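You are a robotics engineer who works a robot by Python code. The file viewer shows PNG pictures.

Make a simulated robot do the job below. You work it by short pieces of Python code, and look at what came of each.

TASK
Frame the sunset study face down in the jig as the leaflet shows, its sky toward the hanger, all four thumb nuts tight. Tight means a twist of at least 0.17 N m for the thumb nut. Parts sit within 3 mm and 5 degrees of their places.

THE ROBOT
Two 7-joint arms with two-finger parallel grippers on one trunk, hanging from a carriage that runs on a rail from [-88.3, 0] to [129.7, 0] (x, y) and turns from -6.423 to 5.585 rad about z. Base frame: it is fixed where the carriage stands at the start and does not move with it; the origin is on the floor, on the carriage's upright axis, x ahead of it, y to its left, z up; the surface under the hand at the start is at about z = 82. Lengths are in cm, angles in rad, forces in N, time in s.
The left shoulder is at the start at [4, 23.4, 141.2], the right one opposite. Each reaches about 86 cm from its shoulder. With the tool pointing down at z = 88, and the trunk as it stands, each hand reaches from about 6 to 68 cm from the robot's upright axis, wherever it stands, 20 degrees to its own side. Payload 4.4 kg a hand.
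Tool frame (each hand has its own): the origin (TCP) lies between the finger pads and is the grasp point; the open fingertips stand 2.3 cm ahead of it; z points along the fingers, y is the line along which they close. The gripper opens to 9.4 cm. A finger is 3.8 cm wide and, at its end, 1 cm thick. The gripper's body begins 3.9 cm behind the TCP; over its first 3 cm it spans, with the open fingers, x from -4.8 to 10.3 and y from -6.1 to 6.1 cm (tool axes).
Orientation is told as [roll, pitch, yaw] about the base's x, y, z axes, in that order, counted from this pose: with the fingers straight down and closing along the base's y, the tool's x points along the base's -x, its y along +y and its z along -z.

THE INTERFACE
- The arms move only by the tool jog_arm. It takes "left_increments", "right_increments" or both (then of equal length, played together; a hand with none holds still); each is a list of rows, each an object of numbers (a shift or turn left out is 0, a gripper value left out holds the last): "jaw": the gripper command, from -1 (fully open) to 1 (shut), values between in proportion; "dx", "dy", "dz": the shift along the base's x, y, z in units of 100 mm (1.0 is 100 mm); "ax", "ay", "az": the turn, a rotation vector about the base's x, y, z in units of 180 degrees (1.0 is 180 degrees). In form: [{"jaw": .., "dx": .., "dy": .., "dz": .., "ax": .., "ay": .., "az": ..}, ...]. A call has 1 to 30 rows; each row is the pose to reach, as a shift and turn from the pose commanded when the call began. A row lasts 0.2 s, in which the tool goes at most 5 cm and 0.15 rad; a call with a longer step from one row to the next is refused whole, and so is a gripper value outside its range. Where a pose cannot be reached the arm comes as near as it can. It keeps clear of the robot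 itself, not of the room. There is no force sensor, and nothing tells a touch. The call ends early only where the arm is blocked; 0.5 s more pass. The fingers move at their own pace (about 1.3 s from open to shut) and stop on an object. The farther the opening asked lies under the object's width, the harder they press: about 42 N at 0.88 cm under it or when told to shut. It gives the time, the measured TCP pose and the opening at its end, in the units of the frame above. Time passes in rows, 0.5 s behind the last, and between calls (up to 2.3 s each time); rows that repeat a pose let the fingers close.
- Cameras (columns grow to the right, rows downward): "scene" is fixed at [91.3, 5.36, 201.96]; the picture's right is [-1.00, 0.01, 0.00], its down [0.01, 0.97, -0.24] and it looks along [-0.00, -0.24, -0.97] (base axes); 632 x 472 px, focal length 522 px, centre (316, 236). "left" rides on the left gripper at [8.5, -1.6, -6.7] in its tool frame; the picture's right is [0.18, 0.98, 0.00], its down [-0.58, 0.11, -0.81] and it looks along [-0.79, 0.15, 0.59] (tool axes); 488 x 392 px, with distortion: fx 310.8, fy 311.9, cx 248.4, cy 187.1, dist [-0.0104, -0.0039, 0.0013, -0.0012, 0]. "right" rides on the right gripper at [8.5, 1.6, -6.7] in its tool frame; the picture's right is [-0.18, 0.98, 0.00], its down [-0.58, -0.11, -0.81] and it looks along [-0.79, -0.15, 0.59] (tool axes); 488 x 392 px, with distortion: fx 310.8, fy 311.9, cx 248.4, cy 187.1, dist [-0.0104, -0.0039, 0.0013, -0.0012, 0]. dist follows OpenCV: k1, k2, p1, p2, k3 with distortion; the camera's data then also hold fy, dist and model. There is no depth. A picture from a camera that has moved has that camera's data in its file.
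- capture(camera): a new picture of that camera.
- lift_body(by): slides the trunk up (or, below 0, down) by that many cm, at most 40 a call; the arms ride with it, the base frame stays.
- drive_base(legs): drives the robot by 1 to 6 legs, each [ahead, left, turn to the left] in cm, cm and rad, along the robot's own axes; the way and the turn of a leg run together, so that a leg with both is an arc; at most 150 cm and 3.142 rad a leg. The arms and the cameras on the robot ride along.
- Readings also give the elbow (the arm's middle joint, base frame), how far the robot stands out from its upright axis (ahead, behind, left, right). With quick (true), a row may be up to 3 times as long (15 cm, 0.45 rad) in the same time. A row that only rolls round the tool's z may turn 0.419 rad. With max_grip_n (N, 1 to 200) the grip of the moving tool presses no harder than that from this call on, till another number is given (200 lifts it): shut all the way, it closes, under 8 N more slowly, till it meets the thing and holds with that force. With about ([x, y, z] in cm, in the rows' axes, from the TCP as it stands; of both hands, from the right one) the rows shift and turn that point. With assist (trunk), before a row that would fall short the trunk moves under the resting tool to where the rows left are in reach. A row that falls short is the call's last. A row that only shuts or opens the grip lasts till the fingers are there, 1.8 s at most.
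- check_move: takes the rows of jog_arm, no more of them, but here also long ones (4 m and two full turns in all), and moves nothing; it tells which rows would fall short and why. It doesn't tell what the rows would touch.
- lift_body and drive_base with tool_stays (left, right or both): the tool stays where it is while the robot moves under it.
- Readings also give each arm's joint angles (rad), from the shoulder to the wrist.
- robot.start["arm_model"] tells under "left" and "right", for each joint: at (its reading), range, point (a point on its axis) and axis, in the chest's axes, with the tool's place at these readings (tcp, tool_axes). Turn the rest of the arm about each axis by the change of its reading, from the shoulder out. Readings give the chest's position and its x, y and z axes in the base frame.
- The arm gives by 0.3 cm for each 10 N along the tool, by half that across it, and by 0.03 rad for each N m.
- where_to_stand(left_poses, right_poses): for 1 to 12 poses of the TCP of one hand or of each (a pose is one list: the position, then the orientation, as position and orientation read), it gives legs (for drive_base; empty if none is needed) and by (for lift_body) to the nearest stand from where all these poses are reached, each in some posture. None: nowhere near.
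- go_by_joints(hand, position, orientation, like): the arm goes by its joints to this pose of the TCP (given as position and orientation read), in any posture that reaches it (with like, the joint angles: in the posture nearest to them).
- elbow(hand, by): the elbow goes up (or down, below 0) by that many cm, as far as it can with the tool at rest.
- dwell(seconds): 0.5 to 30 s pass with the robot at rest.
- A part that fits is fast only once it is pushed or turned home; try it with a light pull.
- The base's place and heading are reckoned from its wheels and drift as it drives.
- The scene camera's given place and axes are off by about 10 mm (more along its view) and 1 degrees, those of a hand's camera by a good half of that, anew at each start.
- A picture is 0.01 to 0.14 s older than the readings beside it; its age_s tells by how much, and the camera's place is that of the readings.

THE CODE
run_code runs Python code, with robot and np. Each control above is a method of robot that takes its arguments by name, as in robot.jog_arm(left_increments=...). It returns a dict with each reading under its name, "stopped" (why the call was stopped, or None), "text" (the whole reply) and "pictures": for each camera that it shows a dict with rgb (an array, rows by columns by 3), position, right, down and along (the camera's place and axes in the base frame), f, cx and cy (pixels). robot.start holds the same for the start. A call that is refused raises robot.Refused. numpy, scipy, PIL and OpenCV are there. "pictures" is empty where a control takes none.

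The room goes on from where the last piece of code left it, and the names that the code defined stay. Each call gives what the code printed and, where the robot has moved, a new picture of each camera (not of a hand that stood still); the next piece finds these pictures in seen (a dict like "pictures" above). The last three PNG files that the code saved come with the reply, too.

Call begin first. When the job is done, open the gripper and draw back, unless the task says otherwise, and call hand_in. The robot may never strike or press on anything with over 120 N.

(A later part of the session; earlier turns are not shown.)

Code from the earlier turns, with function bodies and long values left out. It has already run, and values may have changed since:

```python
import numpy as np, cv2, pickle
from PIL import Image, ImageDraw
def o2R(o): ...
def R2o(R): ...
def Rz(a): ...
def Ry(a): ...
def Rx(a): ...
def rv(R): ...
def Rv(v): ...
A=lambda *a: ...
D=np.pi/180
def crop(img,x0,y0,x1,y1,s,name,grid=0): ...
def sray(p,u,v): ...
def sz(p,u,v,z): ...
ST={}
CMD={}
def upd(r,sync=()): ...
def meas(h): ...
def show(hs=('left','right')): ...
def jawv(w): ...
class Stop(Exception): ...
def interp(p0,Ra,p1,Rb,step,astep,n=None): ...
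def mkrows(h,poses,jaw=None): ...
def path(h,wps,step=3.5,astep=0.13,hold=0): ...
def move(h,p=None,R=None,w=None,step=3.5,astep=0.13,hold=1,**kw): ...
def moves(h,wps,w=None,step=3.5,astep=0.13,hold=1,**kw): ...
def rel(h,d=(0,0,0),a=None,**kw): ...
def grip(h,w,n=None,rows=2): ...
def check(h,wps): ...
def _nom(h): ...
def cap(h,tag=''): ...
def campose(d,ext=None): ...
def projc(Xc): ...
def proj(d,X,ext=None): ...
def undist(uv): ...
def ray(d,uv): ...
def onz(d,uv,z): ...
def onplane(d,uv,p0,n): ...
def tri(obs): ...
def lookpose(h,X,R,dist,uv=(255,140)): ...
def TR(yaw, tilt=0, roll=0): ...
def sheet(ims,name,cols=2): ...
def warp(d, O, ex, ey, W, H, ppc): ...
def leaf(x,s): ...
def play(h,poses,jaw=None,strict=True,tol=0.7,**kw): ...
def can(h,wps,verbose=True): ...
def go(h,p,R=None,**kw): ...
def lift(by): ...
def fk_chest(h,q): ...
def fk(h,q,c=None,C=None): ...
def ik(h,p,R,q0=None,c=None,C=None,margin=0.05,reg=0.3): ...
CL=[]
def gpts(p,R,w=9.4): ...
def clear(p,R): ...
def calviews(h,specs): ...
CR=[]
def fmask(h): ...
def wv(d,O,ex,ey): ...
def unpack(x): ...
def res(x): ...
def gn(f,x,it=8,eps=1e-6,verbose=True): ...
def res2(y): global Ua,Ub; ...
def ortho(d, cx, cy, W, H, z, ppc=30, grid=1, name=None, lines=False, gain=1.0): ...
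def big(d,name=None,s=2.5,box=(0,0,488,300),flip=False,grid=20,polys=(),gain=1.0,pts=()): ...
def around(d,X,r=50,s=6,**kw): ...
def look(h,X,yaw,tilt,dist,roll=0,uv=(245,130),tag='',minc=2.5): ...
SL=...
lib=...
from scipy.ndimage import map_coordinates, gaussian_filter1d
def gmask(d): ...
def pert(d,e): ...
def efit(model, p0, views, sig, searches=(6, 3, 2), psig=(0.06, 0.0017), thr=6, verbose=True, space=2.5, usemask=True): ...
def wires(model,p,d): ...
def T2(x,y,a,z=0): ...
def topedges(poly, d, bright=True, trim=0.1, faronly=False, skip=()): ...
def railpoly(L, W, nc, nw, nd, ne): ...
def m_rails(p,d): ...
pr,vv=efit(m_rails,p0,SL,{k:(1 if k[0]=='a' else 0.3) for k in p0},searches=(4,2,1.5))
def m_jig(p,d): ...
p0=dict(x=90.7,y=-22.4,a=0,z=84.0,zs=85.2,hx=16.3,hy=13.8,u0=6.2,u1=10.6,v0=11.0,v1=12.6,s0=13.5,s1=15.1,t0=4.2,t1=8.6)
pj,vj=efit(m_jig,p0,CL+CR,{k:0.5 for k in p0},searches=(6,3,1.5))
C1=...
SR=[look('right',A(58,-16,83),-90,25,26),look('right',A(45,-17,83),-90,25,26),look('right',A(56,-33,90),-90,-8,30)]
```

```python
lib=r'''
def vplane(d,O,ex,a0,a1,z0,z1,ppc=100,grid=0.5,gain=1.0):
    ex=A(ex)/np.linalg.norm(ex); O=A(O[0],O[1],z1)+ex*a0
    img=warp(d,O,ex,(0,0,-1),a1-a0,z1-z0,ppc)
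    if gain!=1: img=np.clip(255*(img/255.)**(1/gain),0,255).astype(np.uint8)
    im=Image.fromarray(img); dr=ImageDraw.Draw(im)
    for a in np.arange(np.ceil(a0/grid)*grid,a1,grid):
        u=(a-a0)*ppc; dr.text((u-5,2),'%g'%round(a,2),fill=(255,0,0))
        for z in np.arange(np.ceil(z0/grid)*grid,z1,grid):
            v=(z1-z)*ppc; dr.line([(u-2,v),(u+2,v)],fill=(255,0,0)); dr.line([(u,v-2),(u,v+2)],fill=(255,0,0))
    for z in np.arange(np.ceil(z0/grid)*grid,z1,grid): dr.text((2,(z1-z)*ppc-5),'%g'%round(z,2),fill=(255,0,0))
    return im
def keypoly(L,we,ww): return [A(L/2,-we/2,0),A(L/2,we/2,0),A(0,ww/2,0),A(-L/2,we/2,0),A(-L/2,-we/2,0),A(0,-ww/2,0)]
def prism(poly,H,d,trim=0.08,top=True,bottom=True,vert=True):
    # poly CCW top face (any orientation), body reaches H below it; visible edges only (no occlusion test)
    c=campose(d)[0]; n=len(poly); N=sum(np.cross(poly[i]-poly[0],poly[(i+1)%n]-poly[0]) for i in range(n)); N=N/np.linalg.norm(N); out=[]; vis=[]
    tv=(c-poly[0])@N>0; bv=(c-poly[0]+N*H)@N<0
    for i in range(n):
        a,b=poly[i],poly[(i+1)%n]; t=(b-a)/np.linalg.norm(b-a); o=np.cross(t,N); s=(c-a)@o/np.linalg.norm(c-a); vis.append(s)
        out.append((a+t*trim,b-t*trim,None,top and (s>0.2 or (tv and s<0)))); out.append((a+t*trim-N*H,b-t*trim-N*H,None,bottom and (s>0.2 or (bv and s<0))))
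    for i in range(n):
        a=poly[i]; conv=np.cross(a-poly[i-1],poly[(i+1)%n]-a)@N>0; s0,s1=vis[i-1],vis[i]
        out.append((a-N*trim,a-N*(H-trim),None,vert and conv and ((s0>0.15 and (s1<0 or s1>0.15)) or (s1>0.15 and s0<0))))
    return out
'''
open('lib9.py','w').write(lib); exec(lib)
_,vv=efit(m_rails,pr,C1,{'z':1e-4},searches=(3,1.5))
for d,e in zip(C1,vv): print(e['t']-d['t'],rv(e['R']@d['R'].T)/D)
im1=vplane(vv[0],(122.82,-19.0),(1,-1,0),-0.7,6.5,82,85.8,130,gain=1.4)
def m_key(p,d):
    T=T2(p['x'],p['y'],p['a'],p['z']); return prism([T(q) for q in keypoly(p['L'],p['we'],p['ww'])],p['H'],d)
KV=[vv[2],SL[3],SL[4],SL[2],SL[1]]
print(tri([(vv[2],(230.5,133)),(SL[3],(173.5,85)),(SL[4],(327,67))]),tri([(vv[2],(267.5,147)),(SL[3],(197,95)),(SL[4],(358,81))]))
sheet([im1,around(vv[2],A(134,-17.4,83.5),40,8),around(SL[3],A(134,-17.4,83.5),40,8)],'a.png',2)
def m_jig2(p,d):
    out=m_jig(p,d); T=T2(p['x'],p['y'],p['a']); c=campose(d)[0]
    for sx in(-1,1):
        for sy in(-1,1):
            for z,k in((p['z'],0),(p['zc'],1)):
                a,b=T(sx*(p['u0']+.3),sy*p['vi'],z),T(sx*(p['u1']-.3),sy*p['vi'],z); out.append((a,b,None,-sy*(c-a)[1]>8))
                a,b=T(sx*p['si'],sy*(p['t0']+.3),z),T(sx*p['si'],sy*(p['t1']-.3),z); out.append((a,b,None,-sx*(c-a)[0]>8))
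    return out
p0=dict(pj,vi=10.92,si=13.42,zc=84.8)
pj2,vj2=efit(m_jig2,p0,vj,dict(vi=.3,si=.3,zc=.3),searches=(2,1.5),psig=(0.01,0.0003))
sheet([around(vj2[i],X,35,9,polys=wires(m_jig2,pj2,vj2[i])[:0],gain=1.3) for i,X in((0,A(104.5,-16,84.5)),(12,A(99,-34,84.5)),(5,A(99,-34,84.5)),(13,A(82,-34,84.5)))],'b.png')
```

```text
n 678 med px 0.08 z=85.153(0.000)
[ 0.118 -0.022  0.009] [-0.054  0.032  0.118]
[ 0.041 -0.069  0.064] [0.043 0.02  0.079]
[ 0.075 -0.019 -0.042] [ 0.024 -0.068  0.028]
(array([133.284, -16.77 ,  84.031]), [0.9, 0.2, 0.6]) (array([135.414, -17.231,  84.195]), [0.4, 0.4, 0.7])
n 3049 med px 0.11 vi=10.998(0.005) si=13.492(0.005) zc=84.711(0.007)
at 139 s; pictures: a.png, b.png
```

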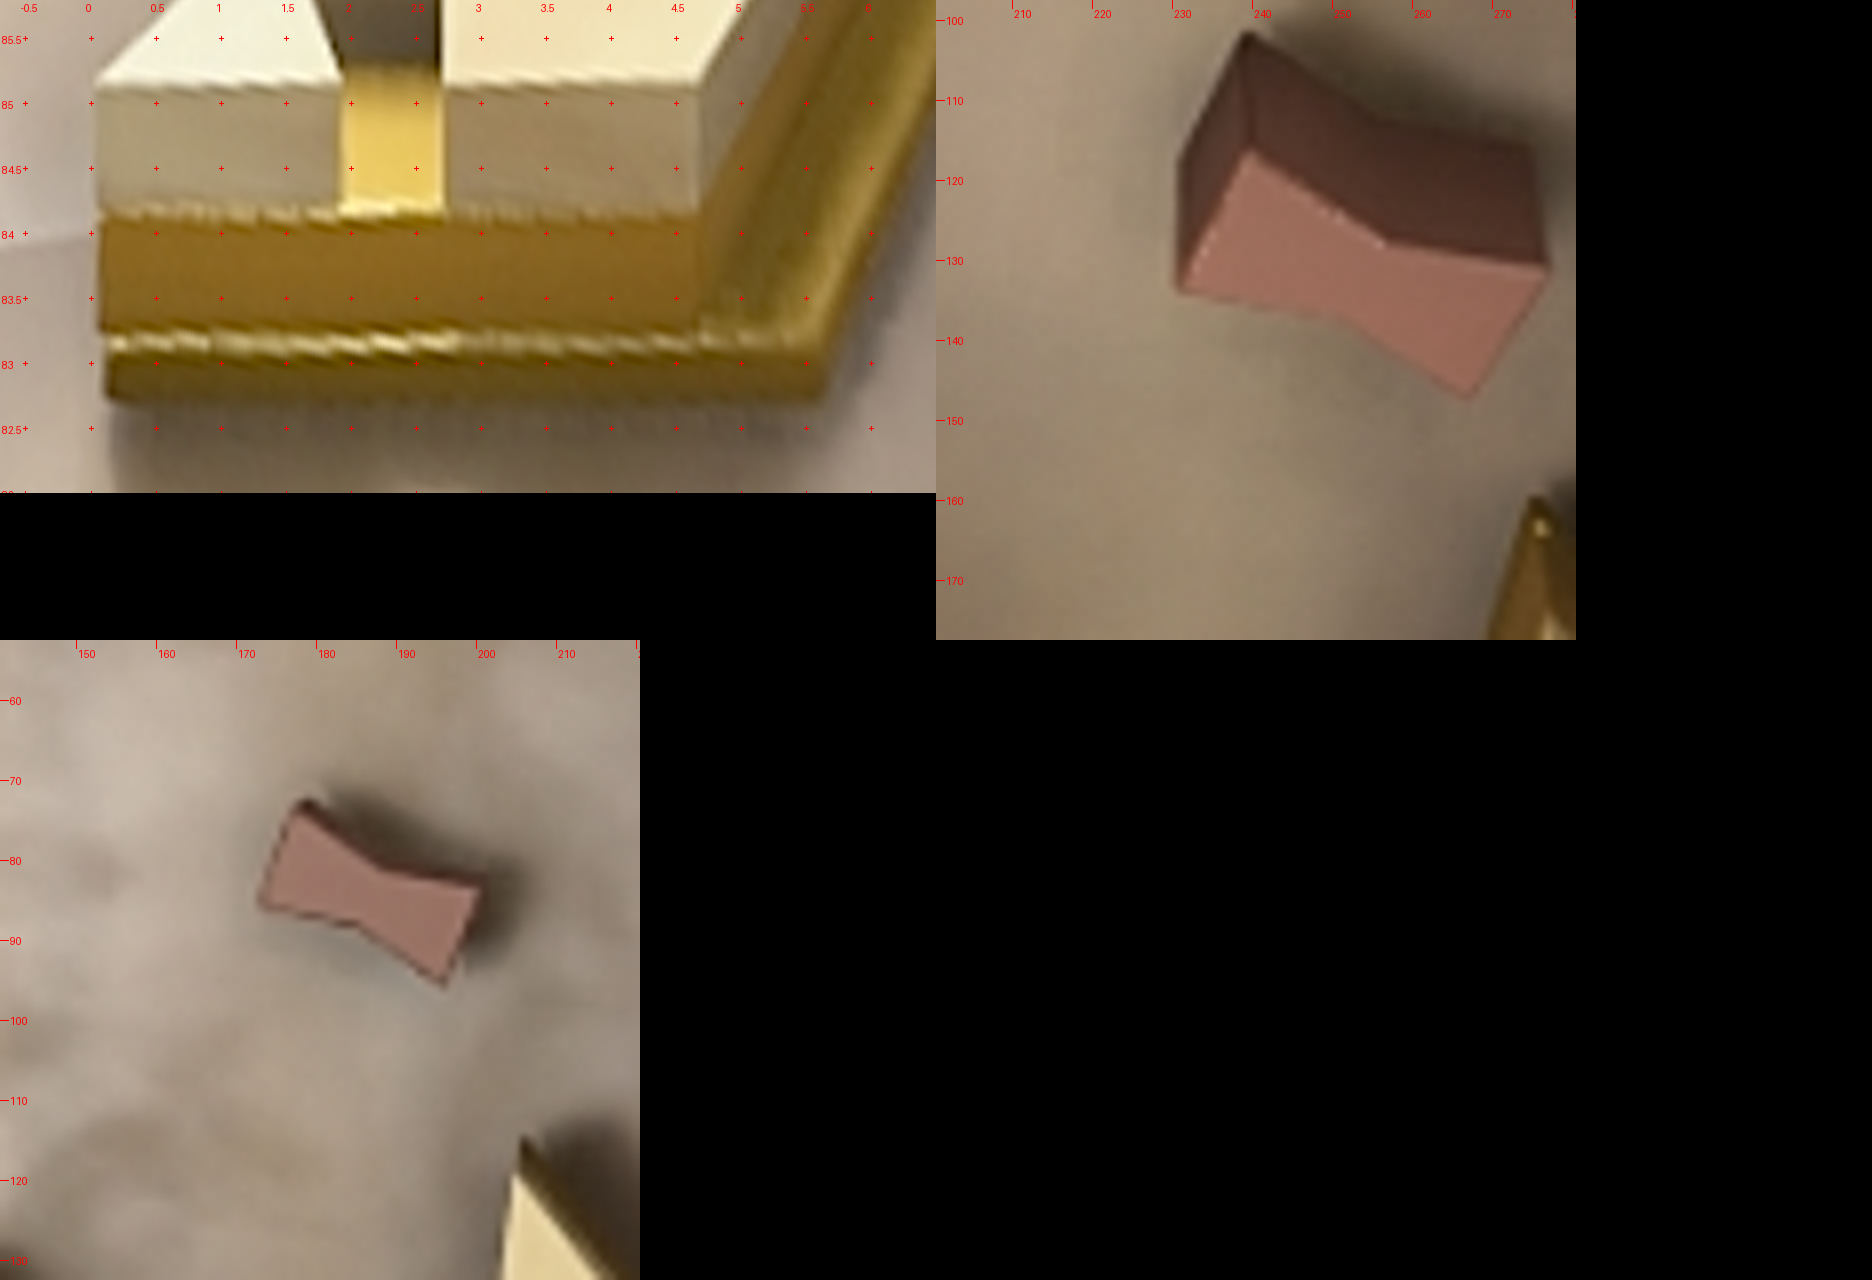

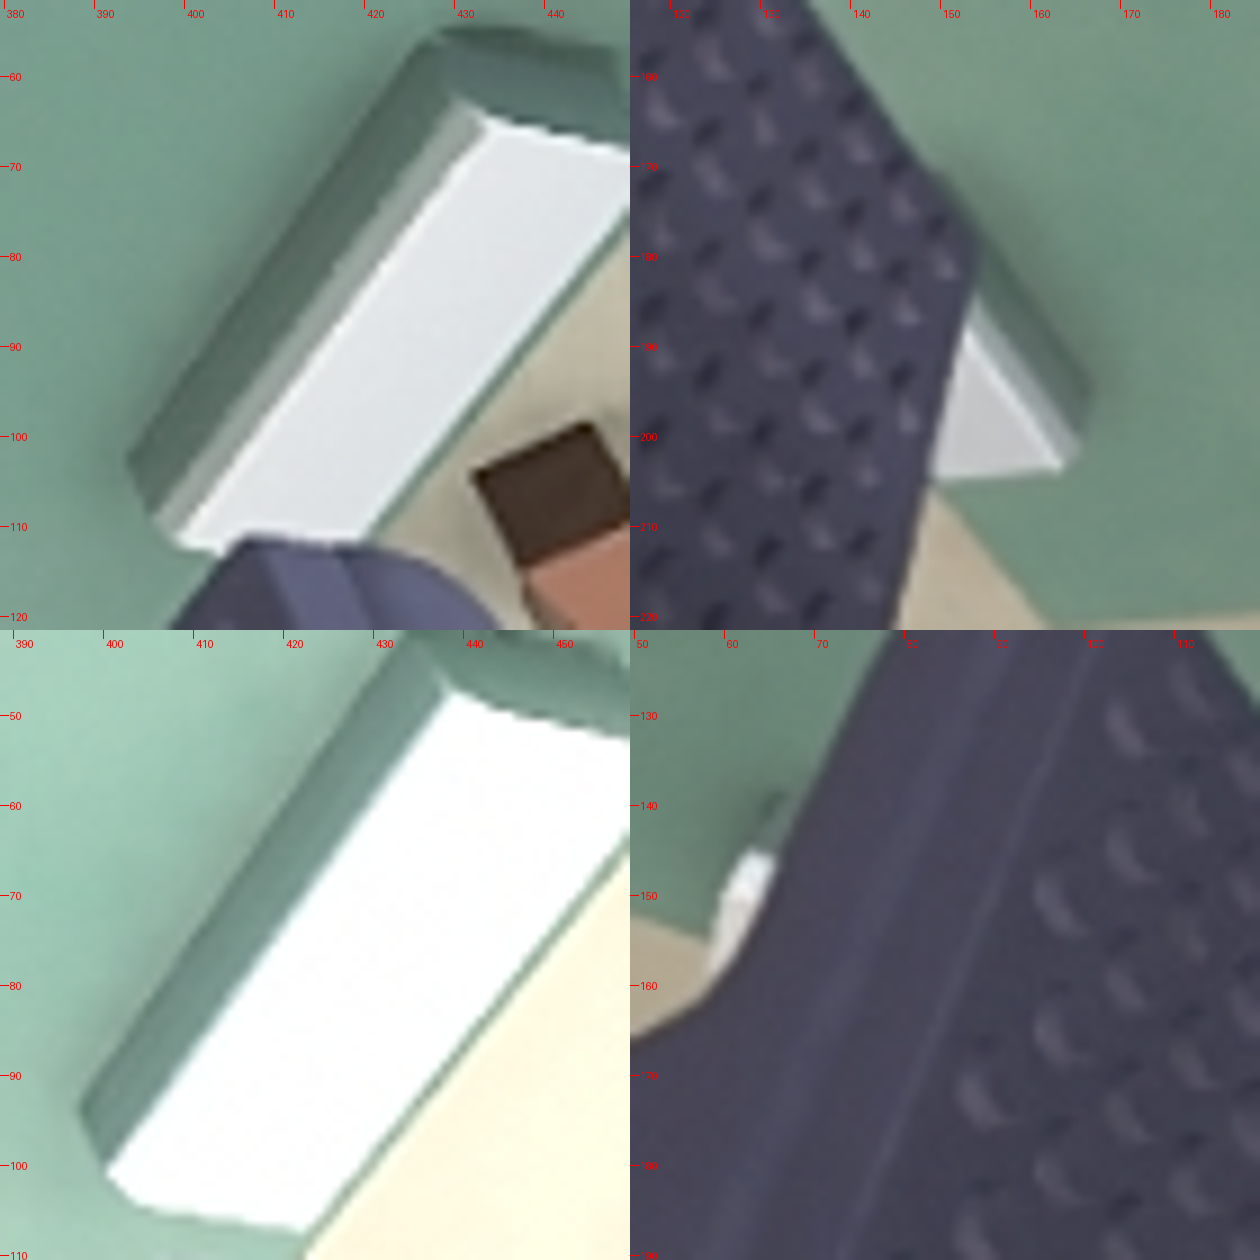

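```python
lib=r'''
NERR={'left':1,'right':1}
def resync(h): CMD[h]=meas(h); NERR[h]=1
def play(h,poses,jaw=None,strict=True,tol=0.7,free=True,atol=0.06,**kw):
    r=None
    while poses:
        n=0; Ra=CMD[h][1]
        while n<min(30,len(poses)) and np.linalg.norm(rv(poses[n][1]@Ra.T))<2.9: n+=1
        ch,poses=poses[:n],poses[n:]
        r=upd(robot.jog_arm(**{h+'_increments':mkrows(h,ch,jaw)},**kw))
        p,R=meas(h); e=p-ch[-1][0]; ea=rv(R@ch[-1][1].T)
        extra=[l for l in r['text'].split('\n') if l.split(':')[0] not in r]
        if extra: print('NOTE',extra)
        short='out of reach' in r['text']
        if r['stopped'] or short:
            print('STOPPED/short',r['stopped'],[l for l in r['text'].split('\n') if 'reach' in l],'err',e,ea/D); resync(h)
            if strict: raise Stop(str(r['stopped']))
            return r
        CMD[h]=(ch[-1][0].copy(),ch[-1][1].copy())
        if np.linalg.norm(e)>tol or np.linalg.norm(ea)>atol:
            print('LARGE ERR',e,ea/D)
            if strict: raise Stop('large err')
            return r
        if free and not poses and np.linalg.norm(e)<0.3 and np.linalg.norm(ea)<0.015 and NERR[h]<25:
            NERR[h]+=1; k=1/NERR[h]; CMD[h]=(CMD[h][0]+k*e,Rv(k*ea)@CMD[h][1])
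    return r
def lift(by):
    r=upd(robot.lift_body(by=by)); resync('left'); resync('right'); return r
_cap0=cap
def cap(h,tag='',free=True):
    d=_cap0(h,tag)
    if h!='scene' and free and NERR[h]>3 and np.linalg.norm(d['t']-CMD[h][0])<0.25: d['t']=0.4*d['t']+0.6*CMD[h][0]
    return d
def err(h):
    p,R=meas(h); return p-CMD[h][0],rv(R@CMD[h][1].T)/D
def yawof(R): return R2o(R)[2]/D
def yawpath(h,p,y0,y1,tilt=0):
    # waypoints from the present position to p while the yaw runs y0 -> y1 (deg), the long way if need be
    p0=CMD[h][0]; n=max(1,int(np.ceil(abs(y1-y0)/60)))
    return [(p0+(A(p)-p0)*i/n,TR(y0+(y1-y0)*i/n,tilt)) for i in range(1,n+1)]
def goy(h,p,y0,y1,**kw):
    w=yawpath(h,p,y0,y1)
    if not can(h,w): raise Stop('unreachable')
    return moves(h,w,**kw)
def must(h,p,R=None,**kw):
    r=go(h,p,R,**kw)
    if r is None: raise Stop('unreachable')
    return r
'''
open('lib10.py','w').write(lib); exec(lib)
JG=pj2; TJ=T2(JG['x'],JG['y'],JG['a']); ZJ=JG['z']
RP=dict(L=26.76,S=21.76,W=3.3,nc=2.33,nw=0.764,nd=1.118,ne=1.286)
must('right',A(52,-20,103),TR(-90))
def m_rail(p,d):
    T=T2(p['x'],p['y'],p['a'],p['z']); return topedges([T(q) for q in railpoly(p['L'],RP['W'],RP['nc'],RP['nw'],RP['nd'],RP['ne'])],d)
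must('left',A(124.46,-30,96),TR(-90),w=4.8)
must('left',A(124.46,-32.36,92),TR(-90.07),hold=2)
d=cap('left'); _,vv=efit(m_rails,pr,[d],{'z':1e-4},searches=(3,1.5)); print(vv[0]['t']-CMD['left'][0],rv(vv[0]['R']@CMD['left'][1].T)/D); show()
```

```text
n 143 med px 0.08 z=85.153(0.000)
[ 0.029  0.03  -0.015] [-0.124 -0.132  0.161]
left p [124.48 -32.25  91.92] o(deg) [  0.172  -0.115 -89.84 ] w 4.79 err [ 0.013  0.073 -0.053] [-0.076 -0.115  0.154] q [0.754, 1.019, -1.702, 1.834, 0.819, -0.951, 1.094] elb [145.68, -18.76, 128.83]
right p [ 52.01 -19.97 102.98] o(deg) [  0.344   0.172 -89.782] w 9.4 err [ 0.02   0.04  -0.015] [ 0.086 -0.172  0.108] q [0.829, 1.515, -1.864, 2.295, 0.712, -0.899, 1.103] elb [31.05, -7.68, 141.31]
base [91.91, -0.33, -1.561] chest [91.84, 0.02, 145.35] t 142.0
at 142 s; pictures: scene, right, left
```

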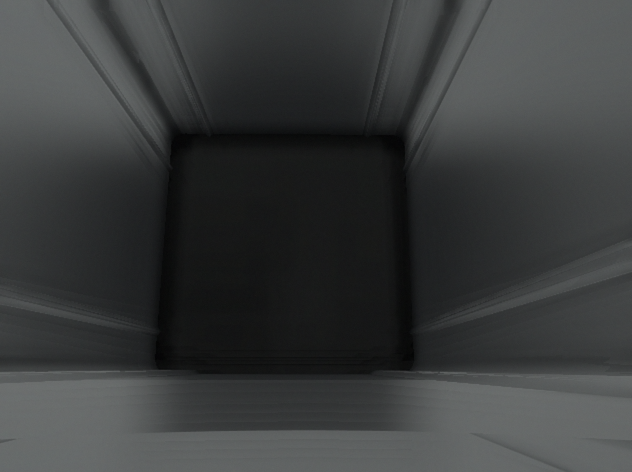

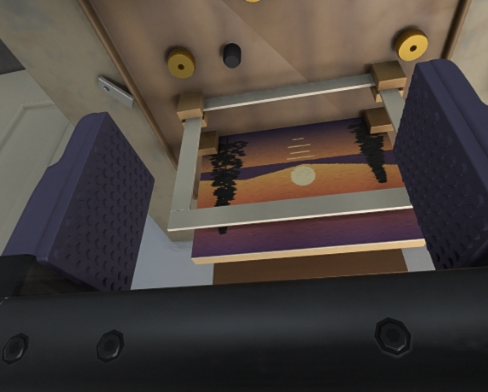

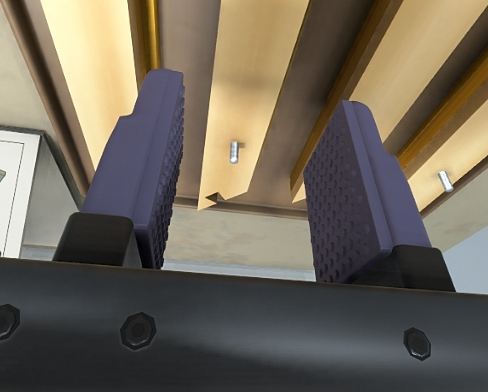

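```python
must('left',A(124.46,-32.36,85.9),TR(-90.15),step=2,hold=2); print(err('left'))
d0=cap('left')
print('w',grip('left',0,n=40)); print(err('left'))
d1=cap('left')
rel('left',(0,0,7),step=2); d2=cap('left'); print(ST['left_grip_width'],err('left'))
sheet([big(d,s=2) for d in(d0,d1,d2)],'a.png')
```

```text
(array([0.03 , 0.135, 0.015]), array([-0.043,  0.086, -0.068]))
w 3.25
(array([ 0.02 , -0.005, -0.005]), array([-0.043, -0.029, -0.068]))
3.25 (array([-0.008, -0.02 ,  0.036]), array([-0.034,  0.069, -0.055]))
at 146 s; pictures: scene, left, a.png
```

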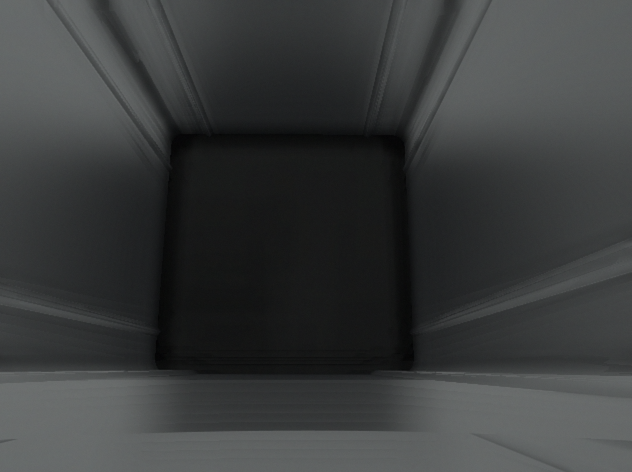

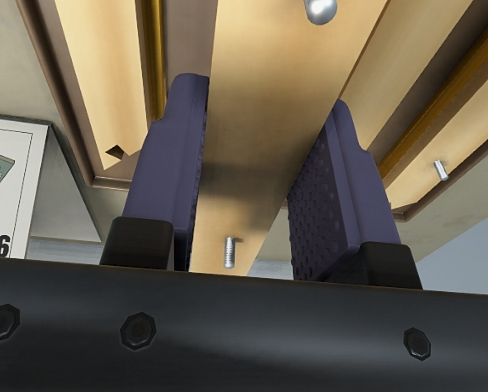

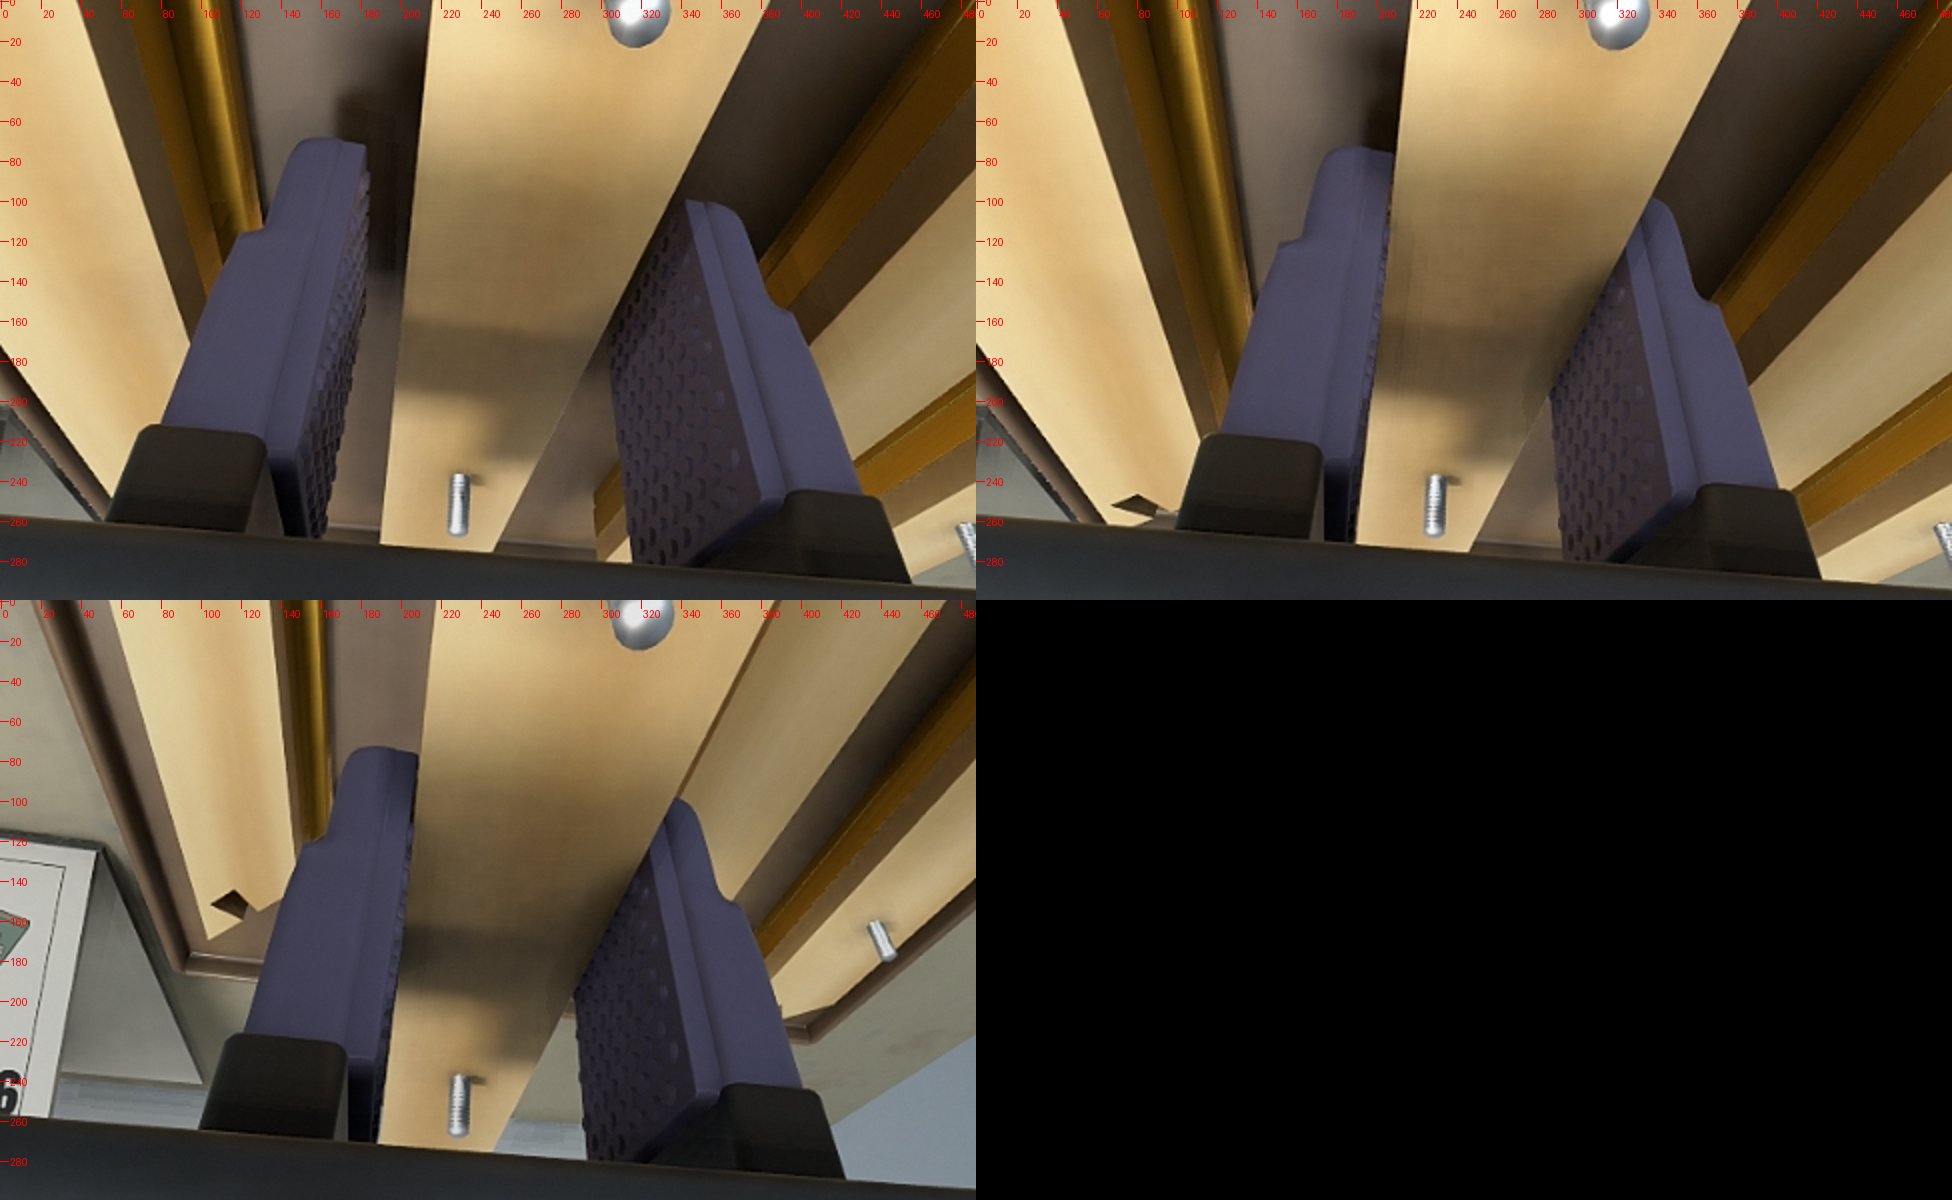

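```python
def inhand_rail(d,L):
    # rail pose relative to the level tool: lateral offset and yaw
    yw=yawof(d['R']); T=T2(*d['t'][:2],yw)
    def m(p,dd):
        out=[]
        for s in(-1,1):
            a=A(5,p['y']+s*1.65+5*np.tan(p['a']*D),p['z']); b=A(-8,p['y']+s*1.65-8*np.tan(p['a']*D),p['z']+p['t'])
            out.append((d['t']+d['R']@a,d['t']+d['R']@b,-s*d['R'][:,1]))
        return out
    return efit(m,dict(y=0,a=0,z=0.75,t=0),[d],dict(y=.2,a=1,z=.1,t=.1),searches=(4,2),psig=(1e-4,1e-6),usemask=False)[0]
inhand_rail(d2,0)
ZP=85.9+ZJ-82.65
tgt=TJ(0,10.95-1.65,0)
goy('left',A(112,-22,94),-90,-135); goy('left',A(tgt[0],tgt[1],92),-135,-180.085)
must('left',A(tgt[0],tgt[1],ZP+1.8),TR(-180.085),hold=2)
d=cap('left'); inhand_rail(d,0)
_,vv=efit(m_jig2,JG,[d],{'z':1e-4},searches=(3,1.5)); print(vv[0]['t']-CMD['left'][0],rv(vv[0]['R']@CMD['left'][1].T)/D,err('left'))
big(vv[0],'a.png',2.5,polys=wires(m_jig2,JG,vv[0])); show()
```

```text
n 56 med px 0.16 y=-0.031(0.005) a=0.222(0.069) z=0.803(0.020) t=-0.012(0.047)
n 66 med px 0.14 y=-0.034(0.005) a=0.165(0.068) z=0.794(0.020) t=-0.004(0.044)
n 41 med px 0.20 z=83.770(0.000)
[ 0.012 -0.007 -0.026] [-0.059 -0.022  0.038] (array([ 0.032,  0.022, -0.14 ]), array([-0.   , -0.05 ,  0.045]))
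left p [ 90.7  -13.07  88.66] o(deg) [  0.      0.057 179.966] w 3.25 err [ 0.032  0.022 -0.14 ] [-0.    -0.05   0.045] q [0.667, 0.169, -2.096, 1.815, 0.503, -1.347, 0.464] elb [119.24, -25.93, 114.79]
right p [ 51.98 -20.   103.07] o(deg) [  0.401   0.115 -89.84 ] w 9.4 err [-0.01   0.01   0.075] [ 0.029 -0.229  0.051] q [0.831, 1.518, -1.864, 2.299, 0.716, -0.901, 1.101] elb [31.14, -7.42, 141.19]
base [91.91, -0.32, -1.561] chest [91.91, 0.16, 145.24] t 150.4
at 150 s; pictures: scene, left, a.png
```

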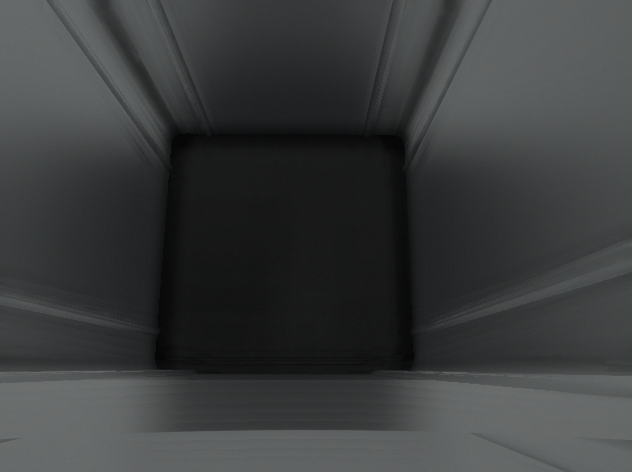

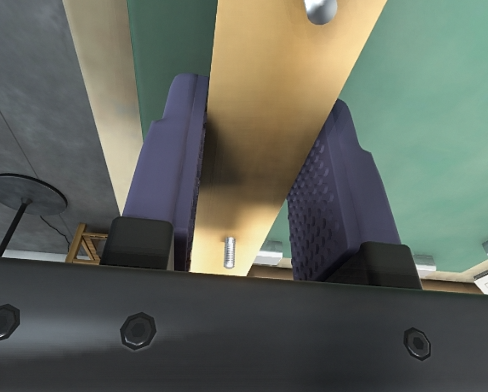

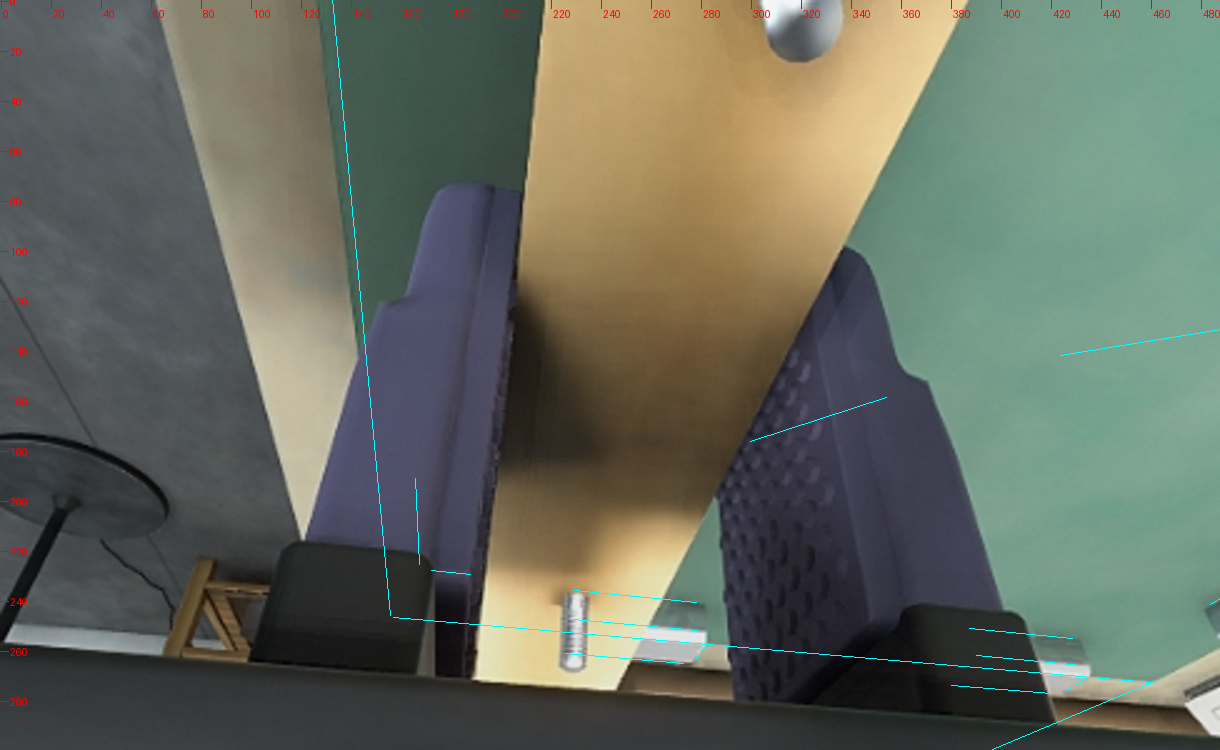

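```python
def down(h,z,steps,R=None,xy=None):
    for dz in steps:
        p=CMD[h][0].copy(); p[2]=z+dz
        if xy is not None: p[:2]=xy
        move(h,p,R,step=0.6,hold=2,free=False); e=err(h); print(dz,e[0],e[1],ST[h+'_grip_width'])
down('left',ZP,(0.8,0.3,0.1,-0.05,-0.15),TR(-179.98))
```

```text
0.8 [-0.208 -0.018  0.05 ] [-0.    -0.057 -0.054] 3.25
0.3 [-0.008 -0.028 -0.08 ] [ 0.     0.057 -0.054] 3.25
0.1 [-0.048 -0.028  0.08 ] [ 0.057  0.115 -0.054] 3.25
-0.05 [-0.038 -0.028  0.23 ] [ 0.057  0.115 -0.054] 3.25
-0.15 [-0.038 -0.028  0.33 ] [ 0.057  0.115 -0.054] 3.25
at 154 s; pictures: scene, left
```

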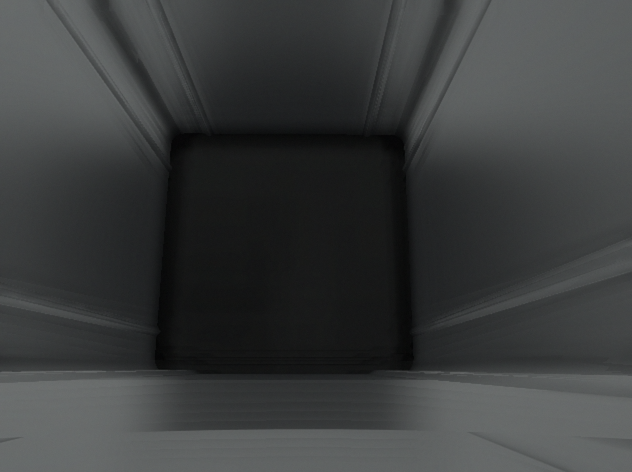

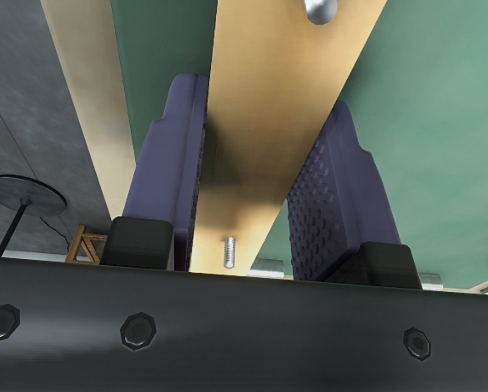

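```python
rel('left',(0,0,0.22),free=False); grip('left',4.8); rel('left',(0,0,6),step=2)
grip('left',9.4)
V1=[look('left',TJ(0,7,85),-180,25,27),look('left',TJ(0,8,85),-100,25,28)]
def m_jr(p,d,n=None):
    out=m_jig(p,d)
    for k in RAILS:
        T=T2(*T2(p['x'],p['y'],p['a'])(p[k+'u'],p[k+'v'],0)[:2],p['a']+p[k+'a'],p['zr'])
        out+=topedges([T(q) for q in railpoly(p['L'] if k in'NF' else p['S'],RP['W'],RP['nc'],RP['nw'],RP['nd'],RP['ne'])],d)
    return out
RAILS='N'
PF=dict(JG,zr=86.35,L=26.76,S=21.76,Nu=0,Nv=10.9,Na=180)
pf,vv=efit(m_jr,PF,V1,dict(zr=.2,L=.1,Nu=.3,Nv=.3,Na=1),searches=(4,2,1.5))
sheet([big(d,s=2,polys=wires(m_jr,pf,d)) for d in vv],'a.png')
```

```text
n 378 med px 0.10 zr=86.464(0.044) L=26.770(0.063) Nu=-0.214(0.023) Nv=10.934(0.012) Na=180.044(0.060)
at 162 s; pictures: scene, left, a.png
```

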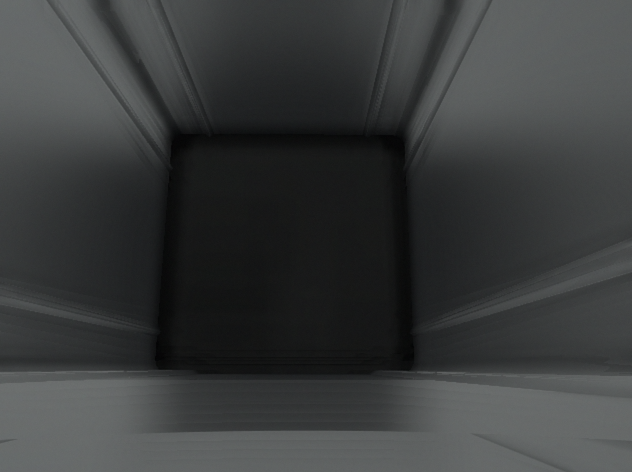

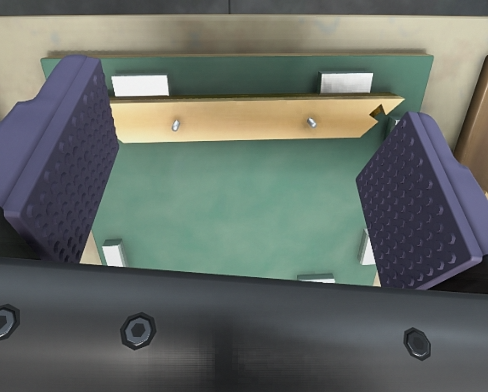

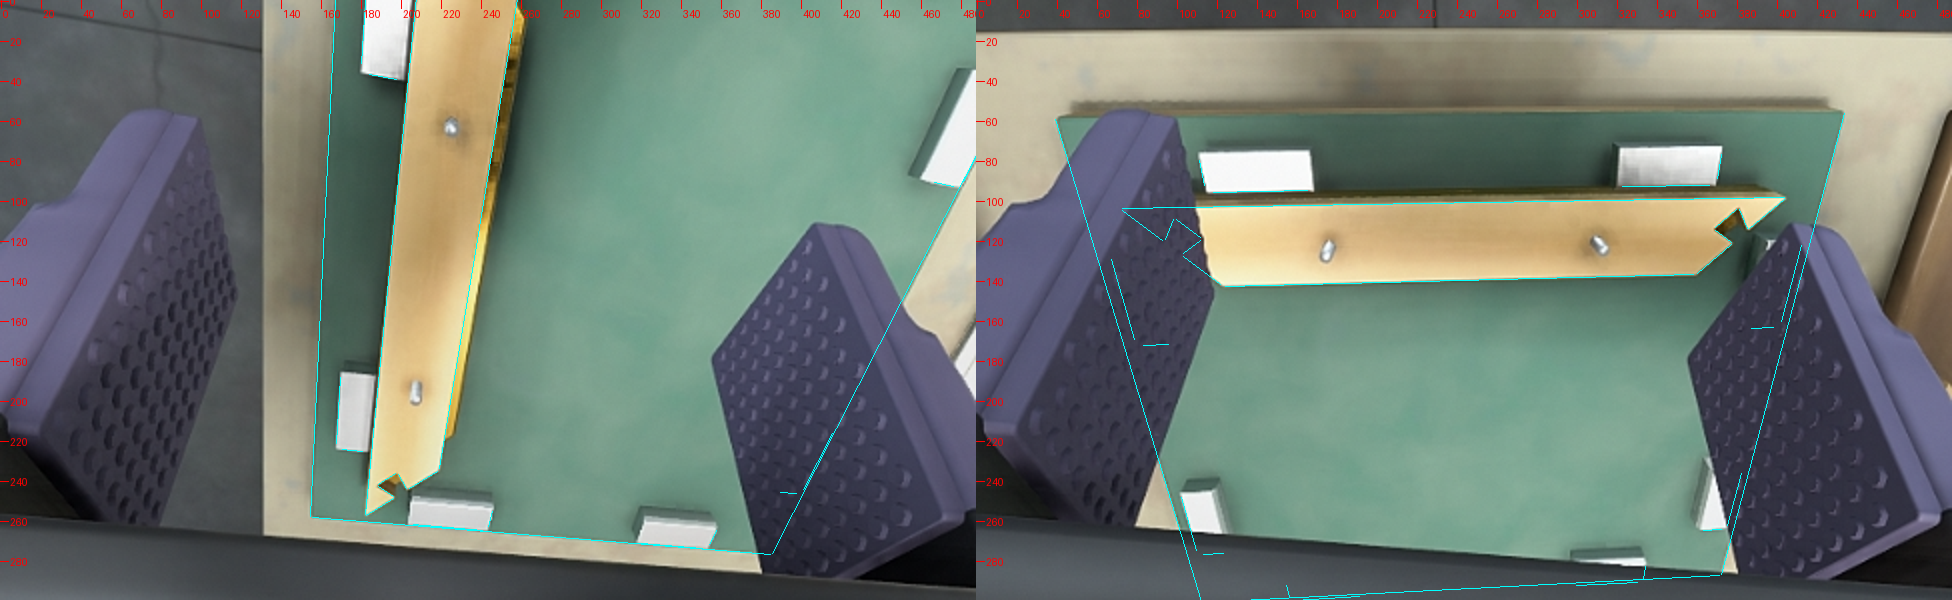

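```python
for d,e in zip(V1,vv): print(e['t']-d['t'],rv(e['R']@d['R'].T)/D)
def intool(d,uv,z):
    X=onplane(d,uv,d['t']+d['R']@A(0,0,z),d['R'][:,2]); return (X-d['t'])@d['R']
print(intool(d2,(229.7,238),0.79))
_,vs=efit(m_rails,pr,SL,{'z':1e-4},searches=(2,1.5))
for d,e in zip(SL,vs): print(e['t']-d['t'],rv(e['R']@d['R'].T)/D)
def stud(X,r=0.25,H=1.3):
    X=A(X); th=np.linspace(0,2*np.pi,25); c=np.c_[r*np.cos(th),r*np.sin(th),0*th]; return [X+c,X+c+A(0,0,H)]
ims=[around(d,A(124.46,y,85.7),22,10,polys=stud((124.457,y,85.153))) for d,y in((vs[4],-26.76),(vs[0],-37.96),(vs[1],-37.96),(d0,-37.96))]
ims+=[around(d,TJ(u,9.284,87),22,10,polys=stud(TJ(u,9.284,86.46))) for d,u in((vv[0],-5.814),(vv[0],5.386),(vv[1],-5.814),(vv[1],5.386))]
sheet(ims,'a.png',4)
```

```text
[-0.034 -0.112  0.047] [-0.098  0.046  0.08 ]
[ 0.048 -0.027  0.041] [-0.041 -0.095 -0.15 ]
[-5.568 -0.009  0.79 ]
n 1738 med px 0.07 z=85.153(0.000)
[-0.012  0.094  0.046] [0.114 0.003 0.022]
[0.045 0.008 0.014] [-0.044 -0.143 -0.102]
[-0.018 -0.092  0.042] [-0.038  0.057  0.081]
[ 0.047  0.027 -0.05 ] [ 0.044 -0.064 -0.008]
[-0.069 -0.052 -0.052] [-0.008 -0.053  0.015]
at 162 s; pictures: a.png
```

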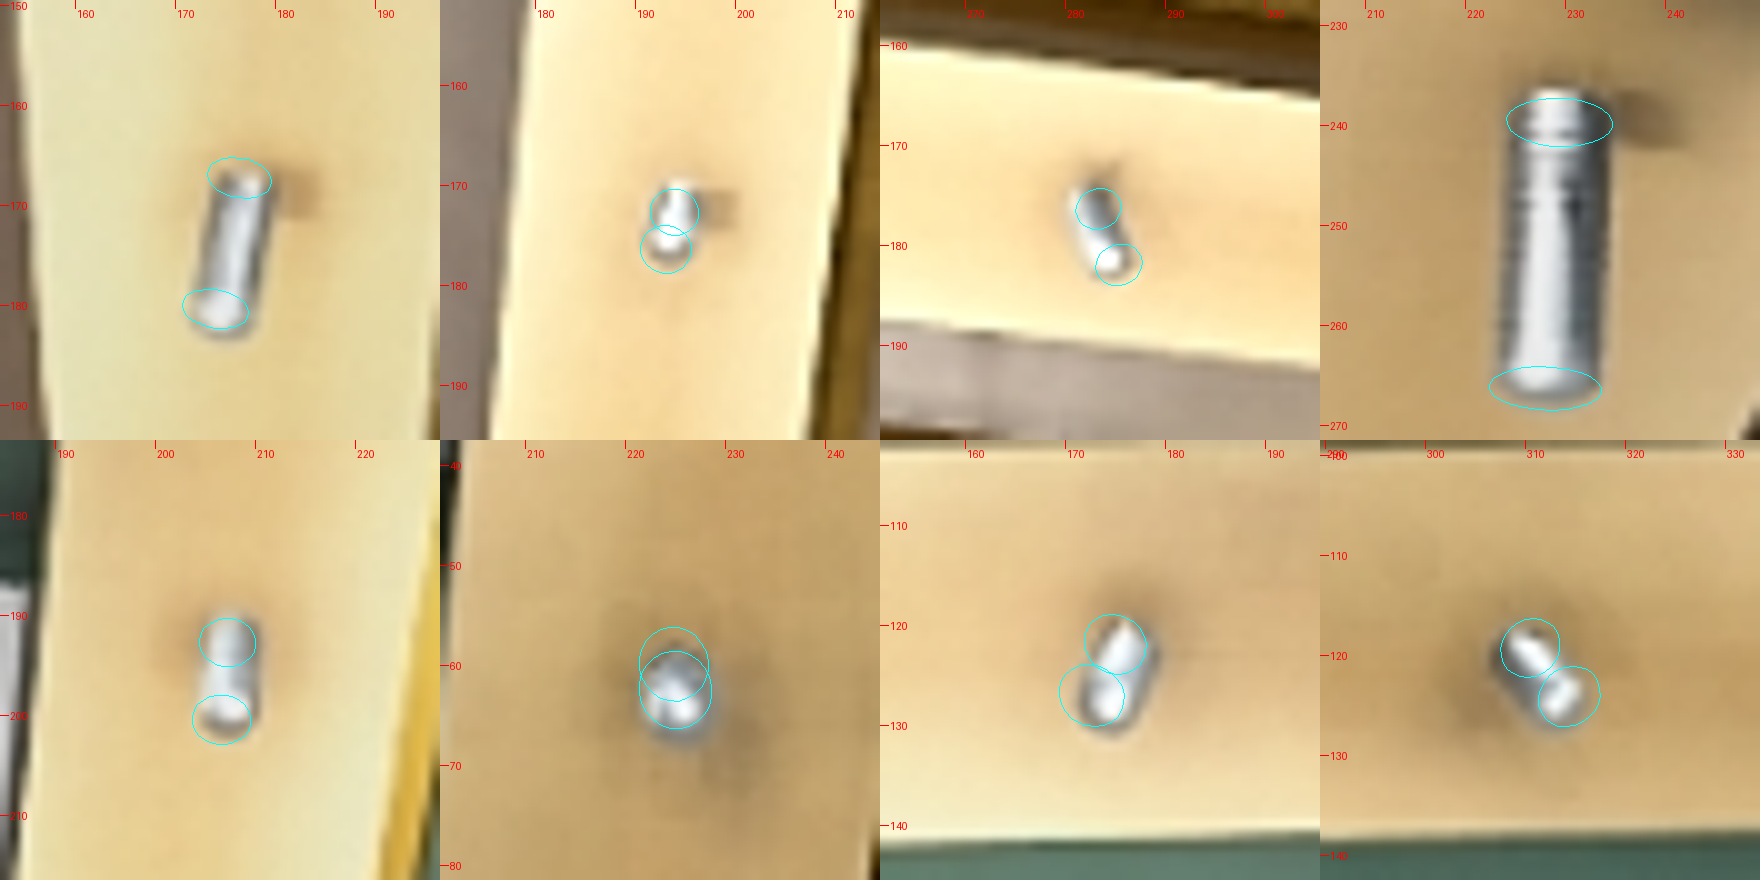

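```python
ZR=86.44; ZG=ZR+0.76
def nudge(k,du,dv,da,yaw,h='left',pf=None):
    a=(pf[k+'a'])*D; c=TJ(pf[k+'u']-1.65*np.sin(a),pf[k+'v']+1.65*np.cos(a),0)
    ya=yaw+JG['a']+((pf[k+'a']+45)%90-45)+0.1
    must(h,A(c[0],c[1],93),TR(ya),w=4.8); must(h,A(c[0],c[1],ZG),step=2,hold=2)
    print('w',grip(h,0,n=25),err(h))
    rel(h,(0,0,0.15),free=False); rel(h,(du,dv,0),(0,0,da*D),hold=2,free=False); rel(h,(0,0,-0.15),hold=2,free=False)
    grip(h,4.8); rel(h,(0,0,6),step=2); grip(h,9.4)
nudge('N',0.214,0,0,-180,pf=pf)
V1=[look('left',TJ(0,7,85),-180,25,27),look('left',TJ(0,7,85),-100,25,33)]
pf['Nu']=0
pf,vv=efit(m_jr,pf,V1,dict(zr=.2,L=.1,Nu=.3,Nv=.3,Na=1),searches=(4,2,1.5))
for d,e in zip(V1,vv): print(e['t']-d['t'],rv(e['R']@d['R'].T)/D)
sheet([big(d,s=2,polys=wires(m_jr,pf,d)) for d in vv],'a.png')
pk,vk=efit(m_key,dict(x=134.45,y=-16.5,a=-12,z=84.1,L=2.15,we=1.15,ww=0.65,H=1.4),KV,dict(x=.5,y=.5,a=10,z=.3,L=.2,we=.2,ww=.2,H=.3),searches=(6,3,1.5))
sheet([around(d,A(134.4,-16.5,83.5),35,8,polys=wires(m_key,pk,d)) for d in vk],'b.png',3)
```

```text
w 3.25 (array([-0.064, -0.098,  0.074]), array([ 0.194, -0.251,  0.082]))
n 436 med px 0.11 zr=86.483(0.046) L=26.740(0.055) Nu=0.011(0.021) Nv=10.877(0.012) Na=180.063(0.059)
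[-0.05  -0.083 -0.003] [-0.096  0.051  0.044]
[ 0.028 -0.017  0.01 ] [ 0.016 -0.062 -0.006]
n 168 med px 0.12 x=134.500(0.033) y=-16.471(0.034) a=-14.928(0.413) z=84.188(0.062) L=2.162(0.019) we=1.154(0.018) ww=0.702(0.029) H=1.557(0.029)
at 178 s; pictures: scene, left, a.png, b.png
```

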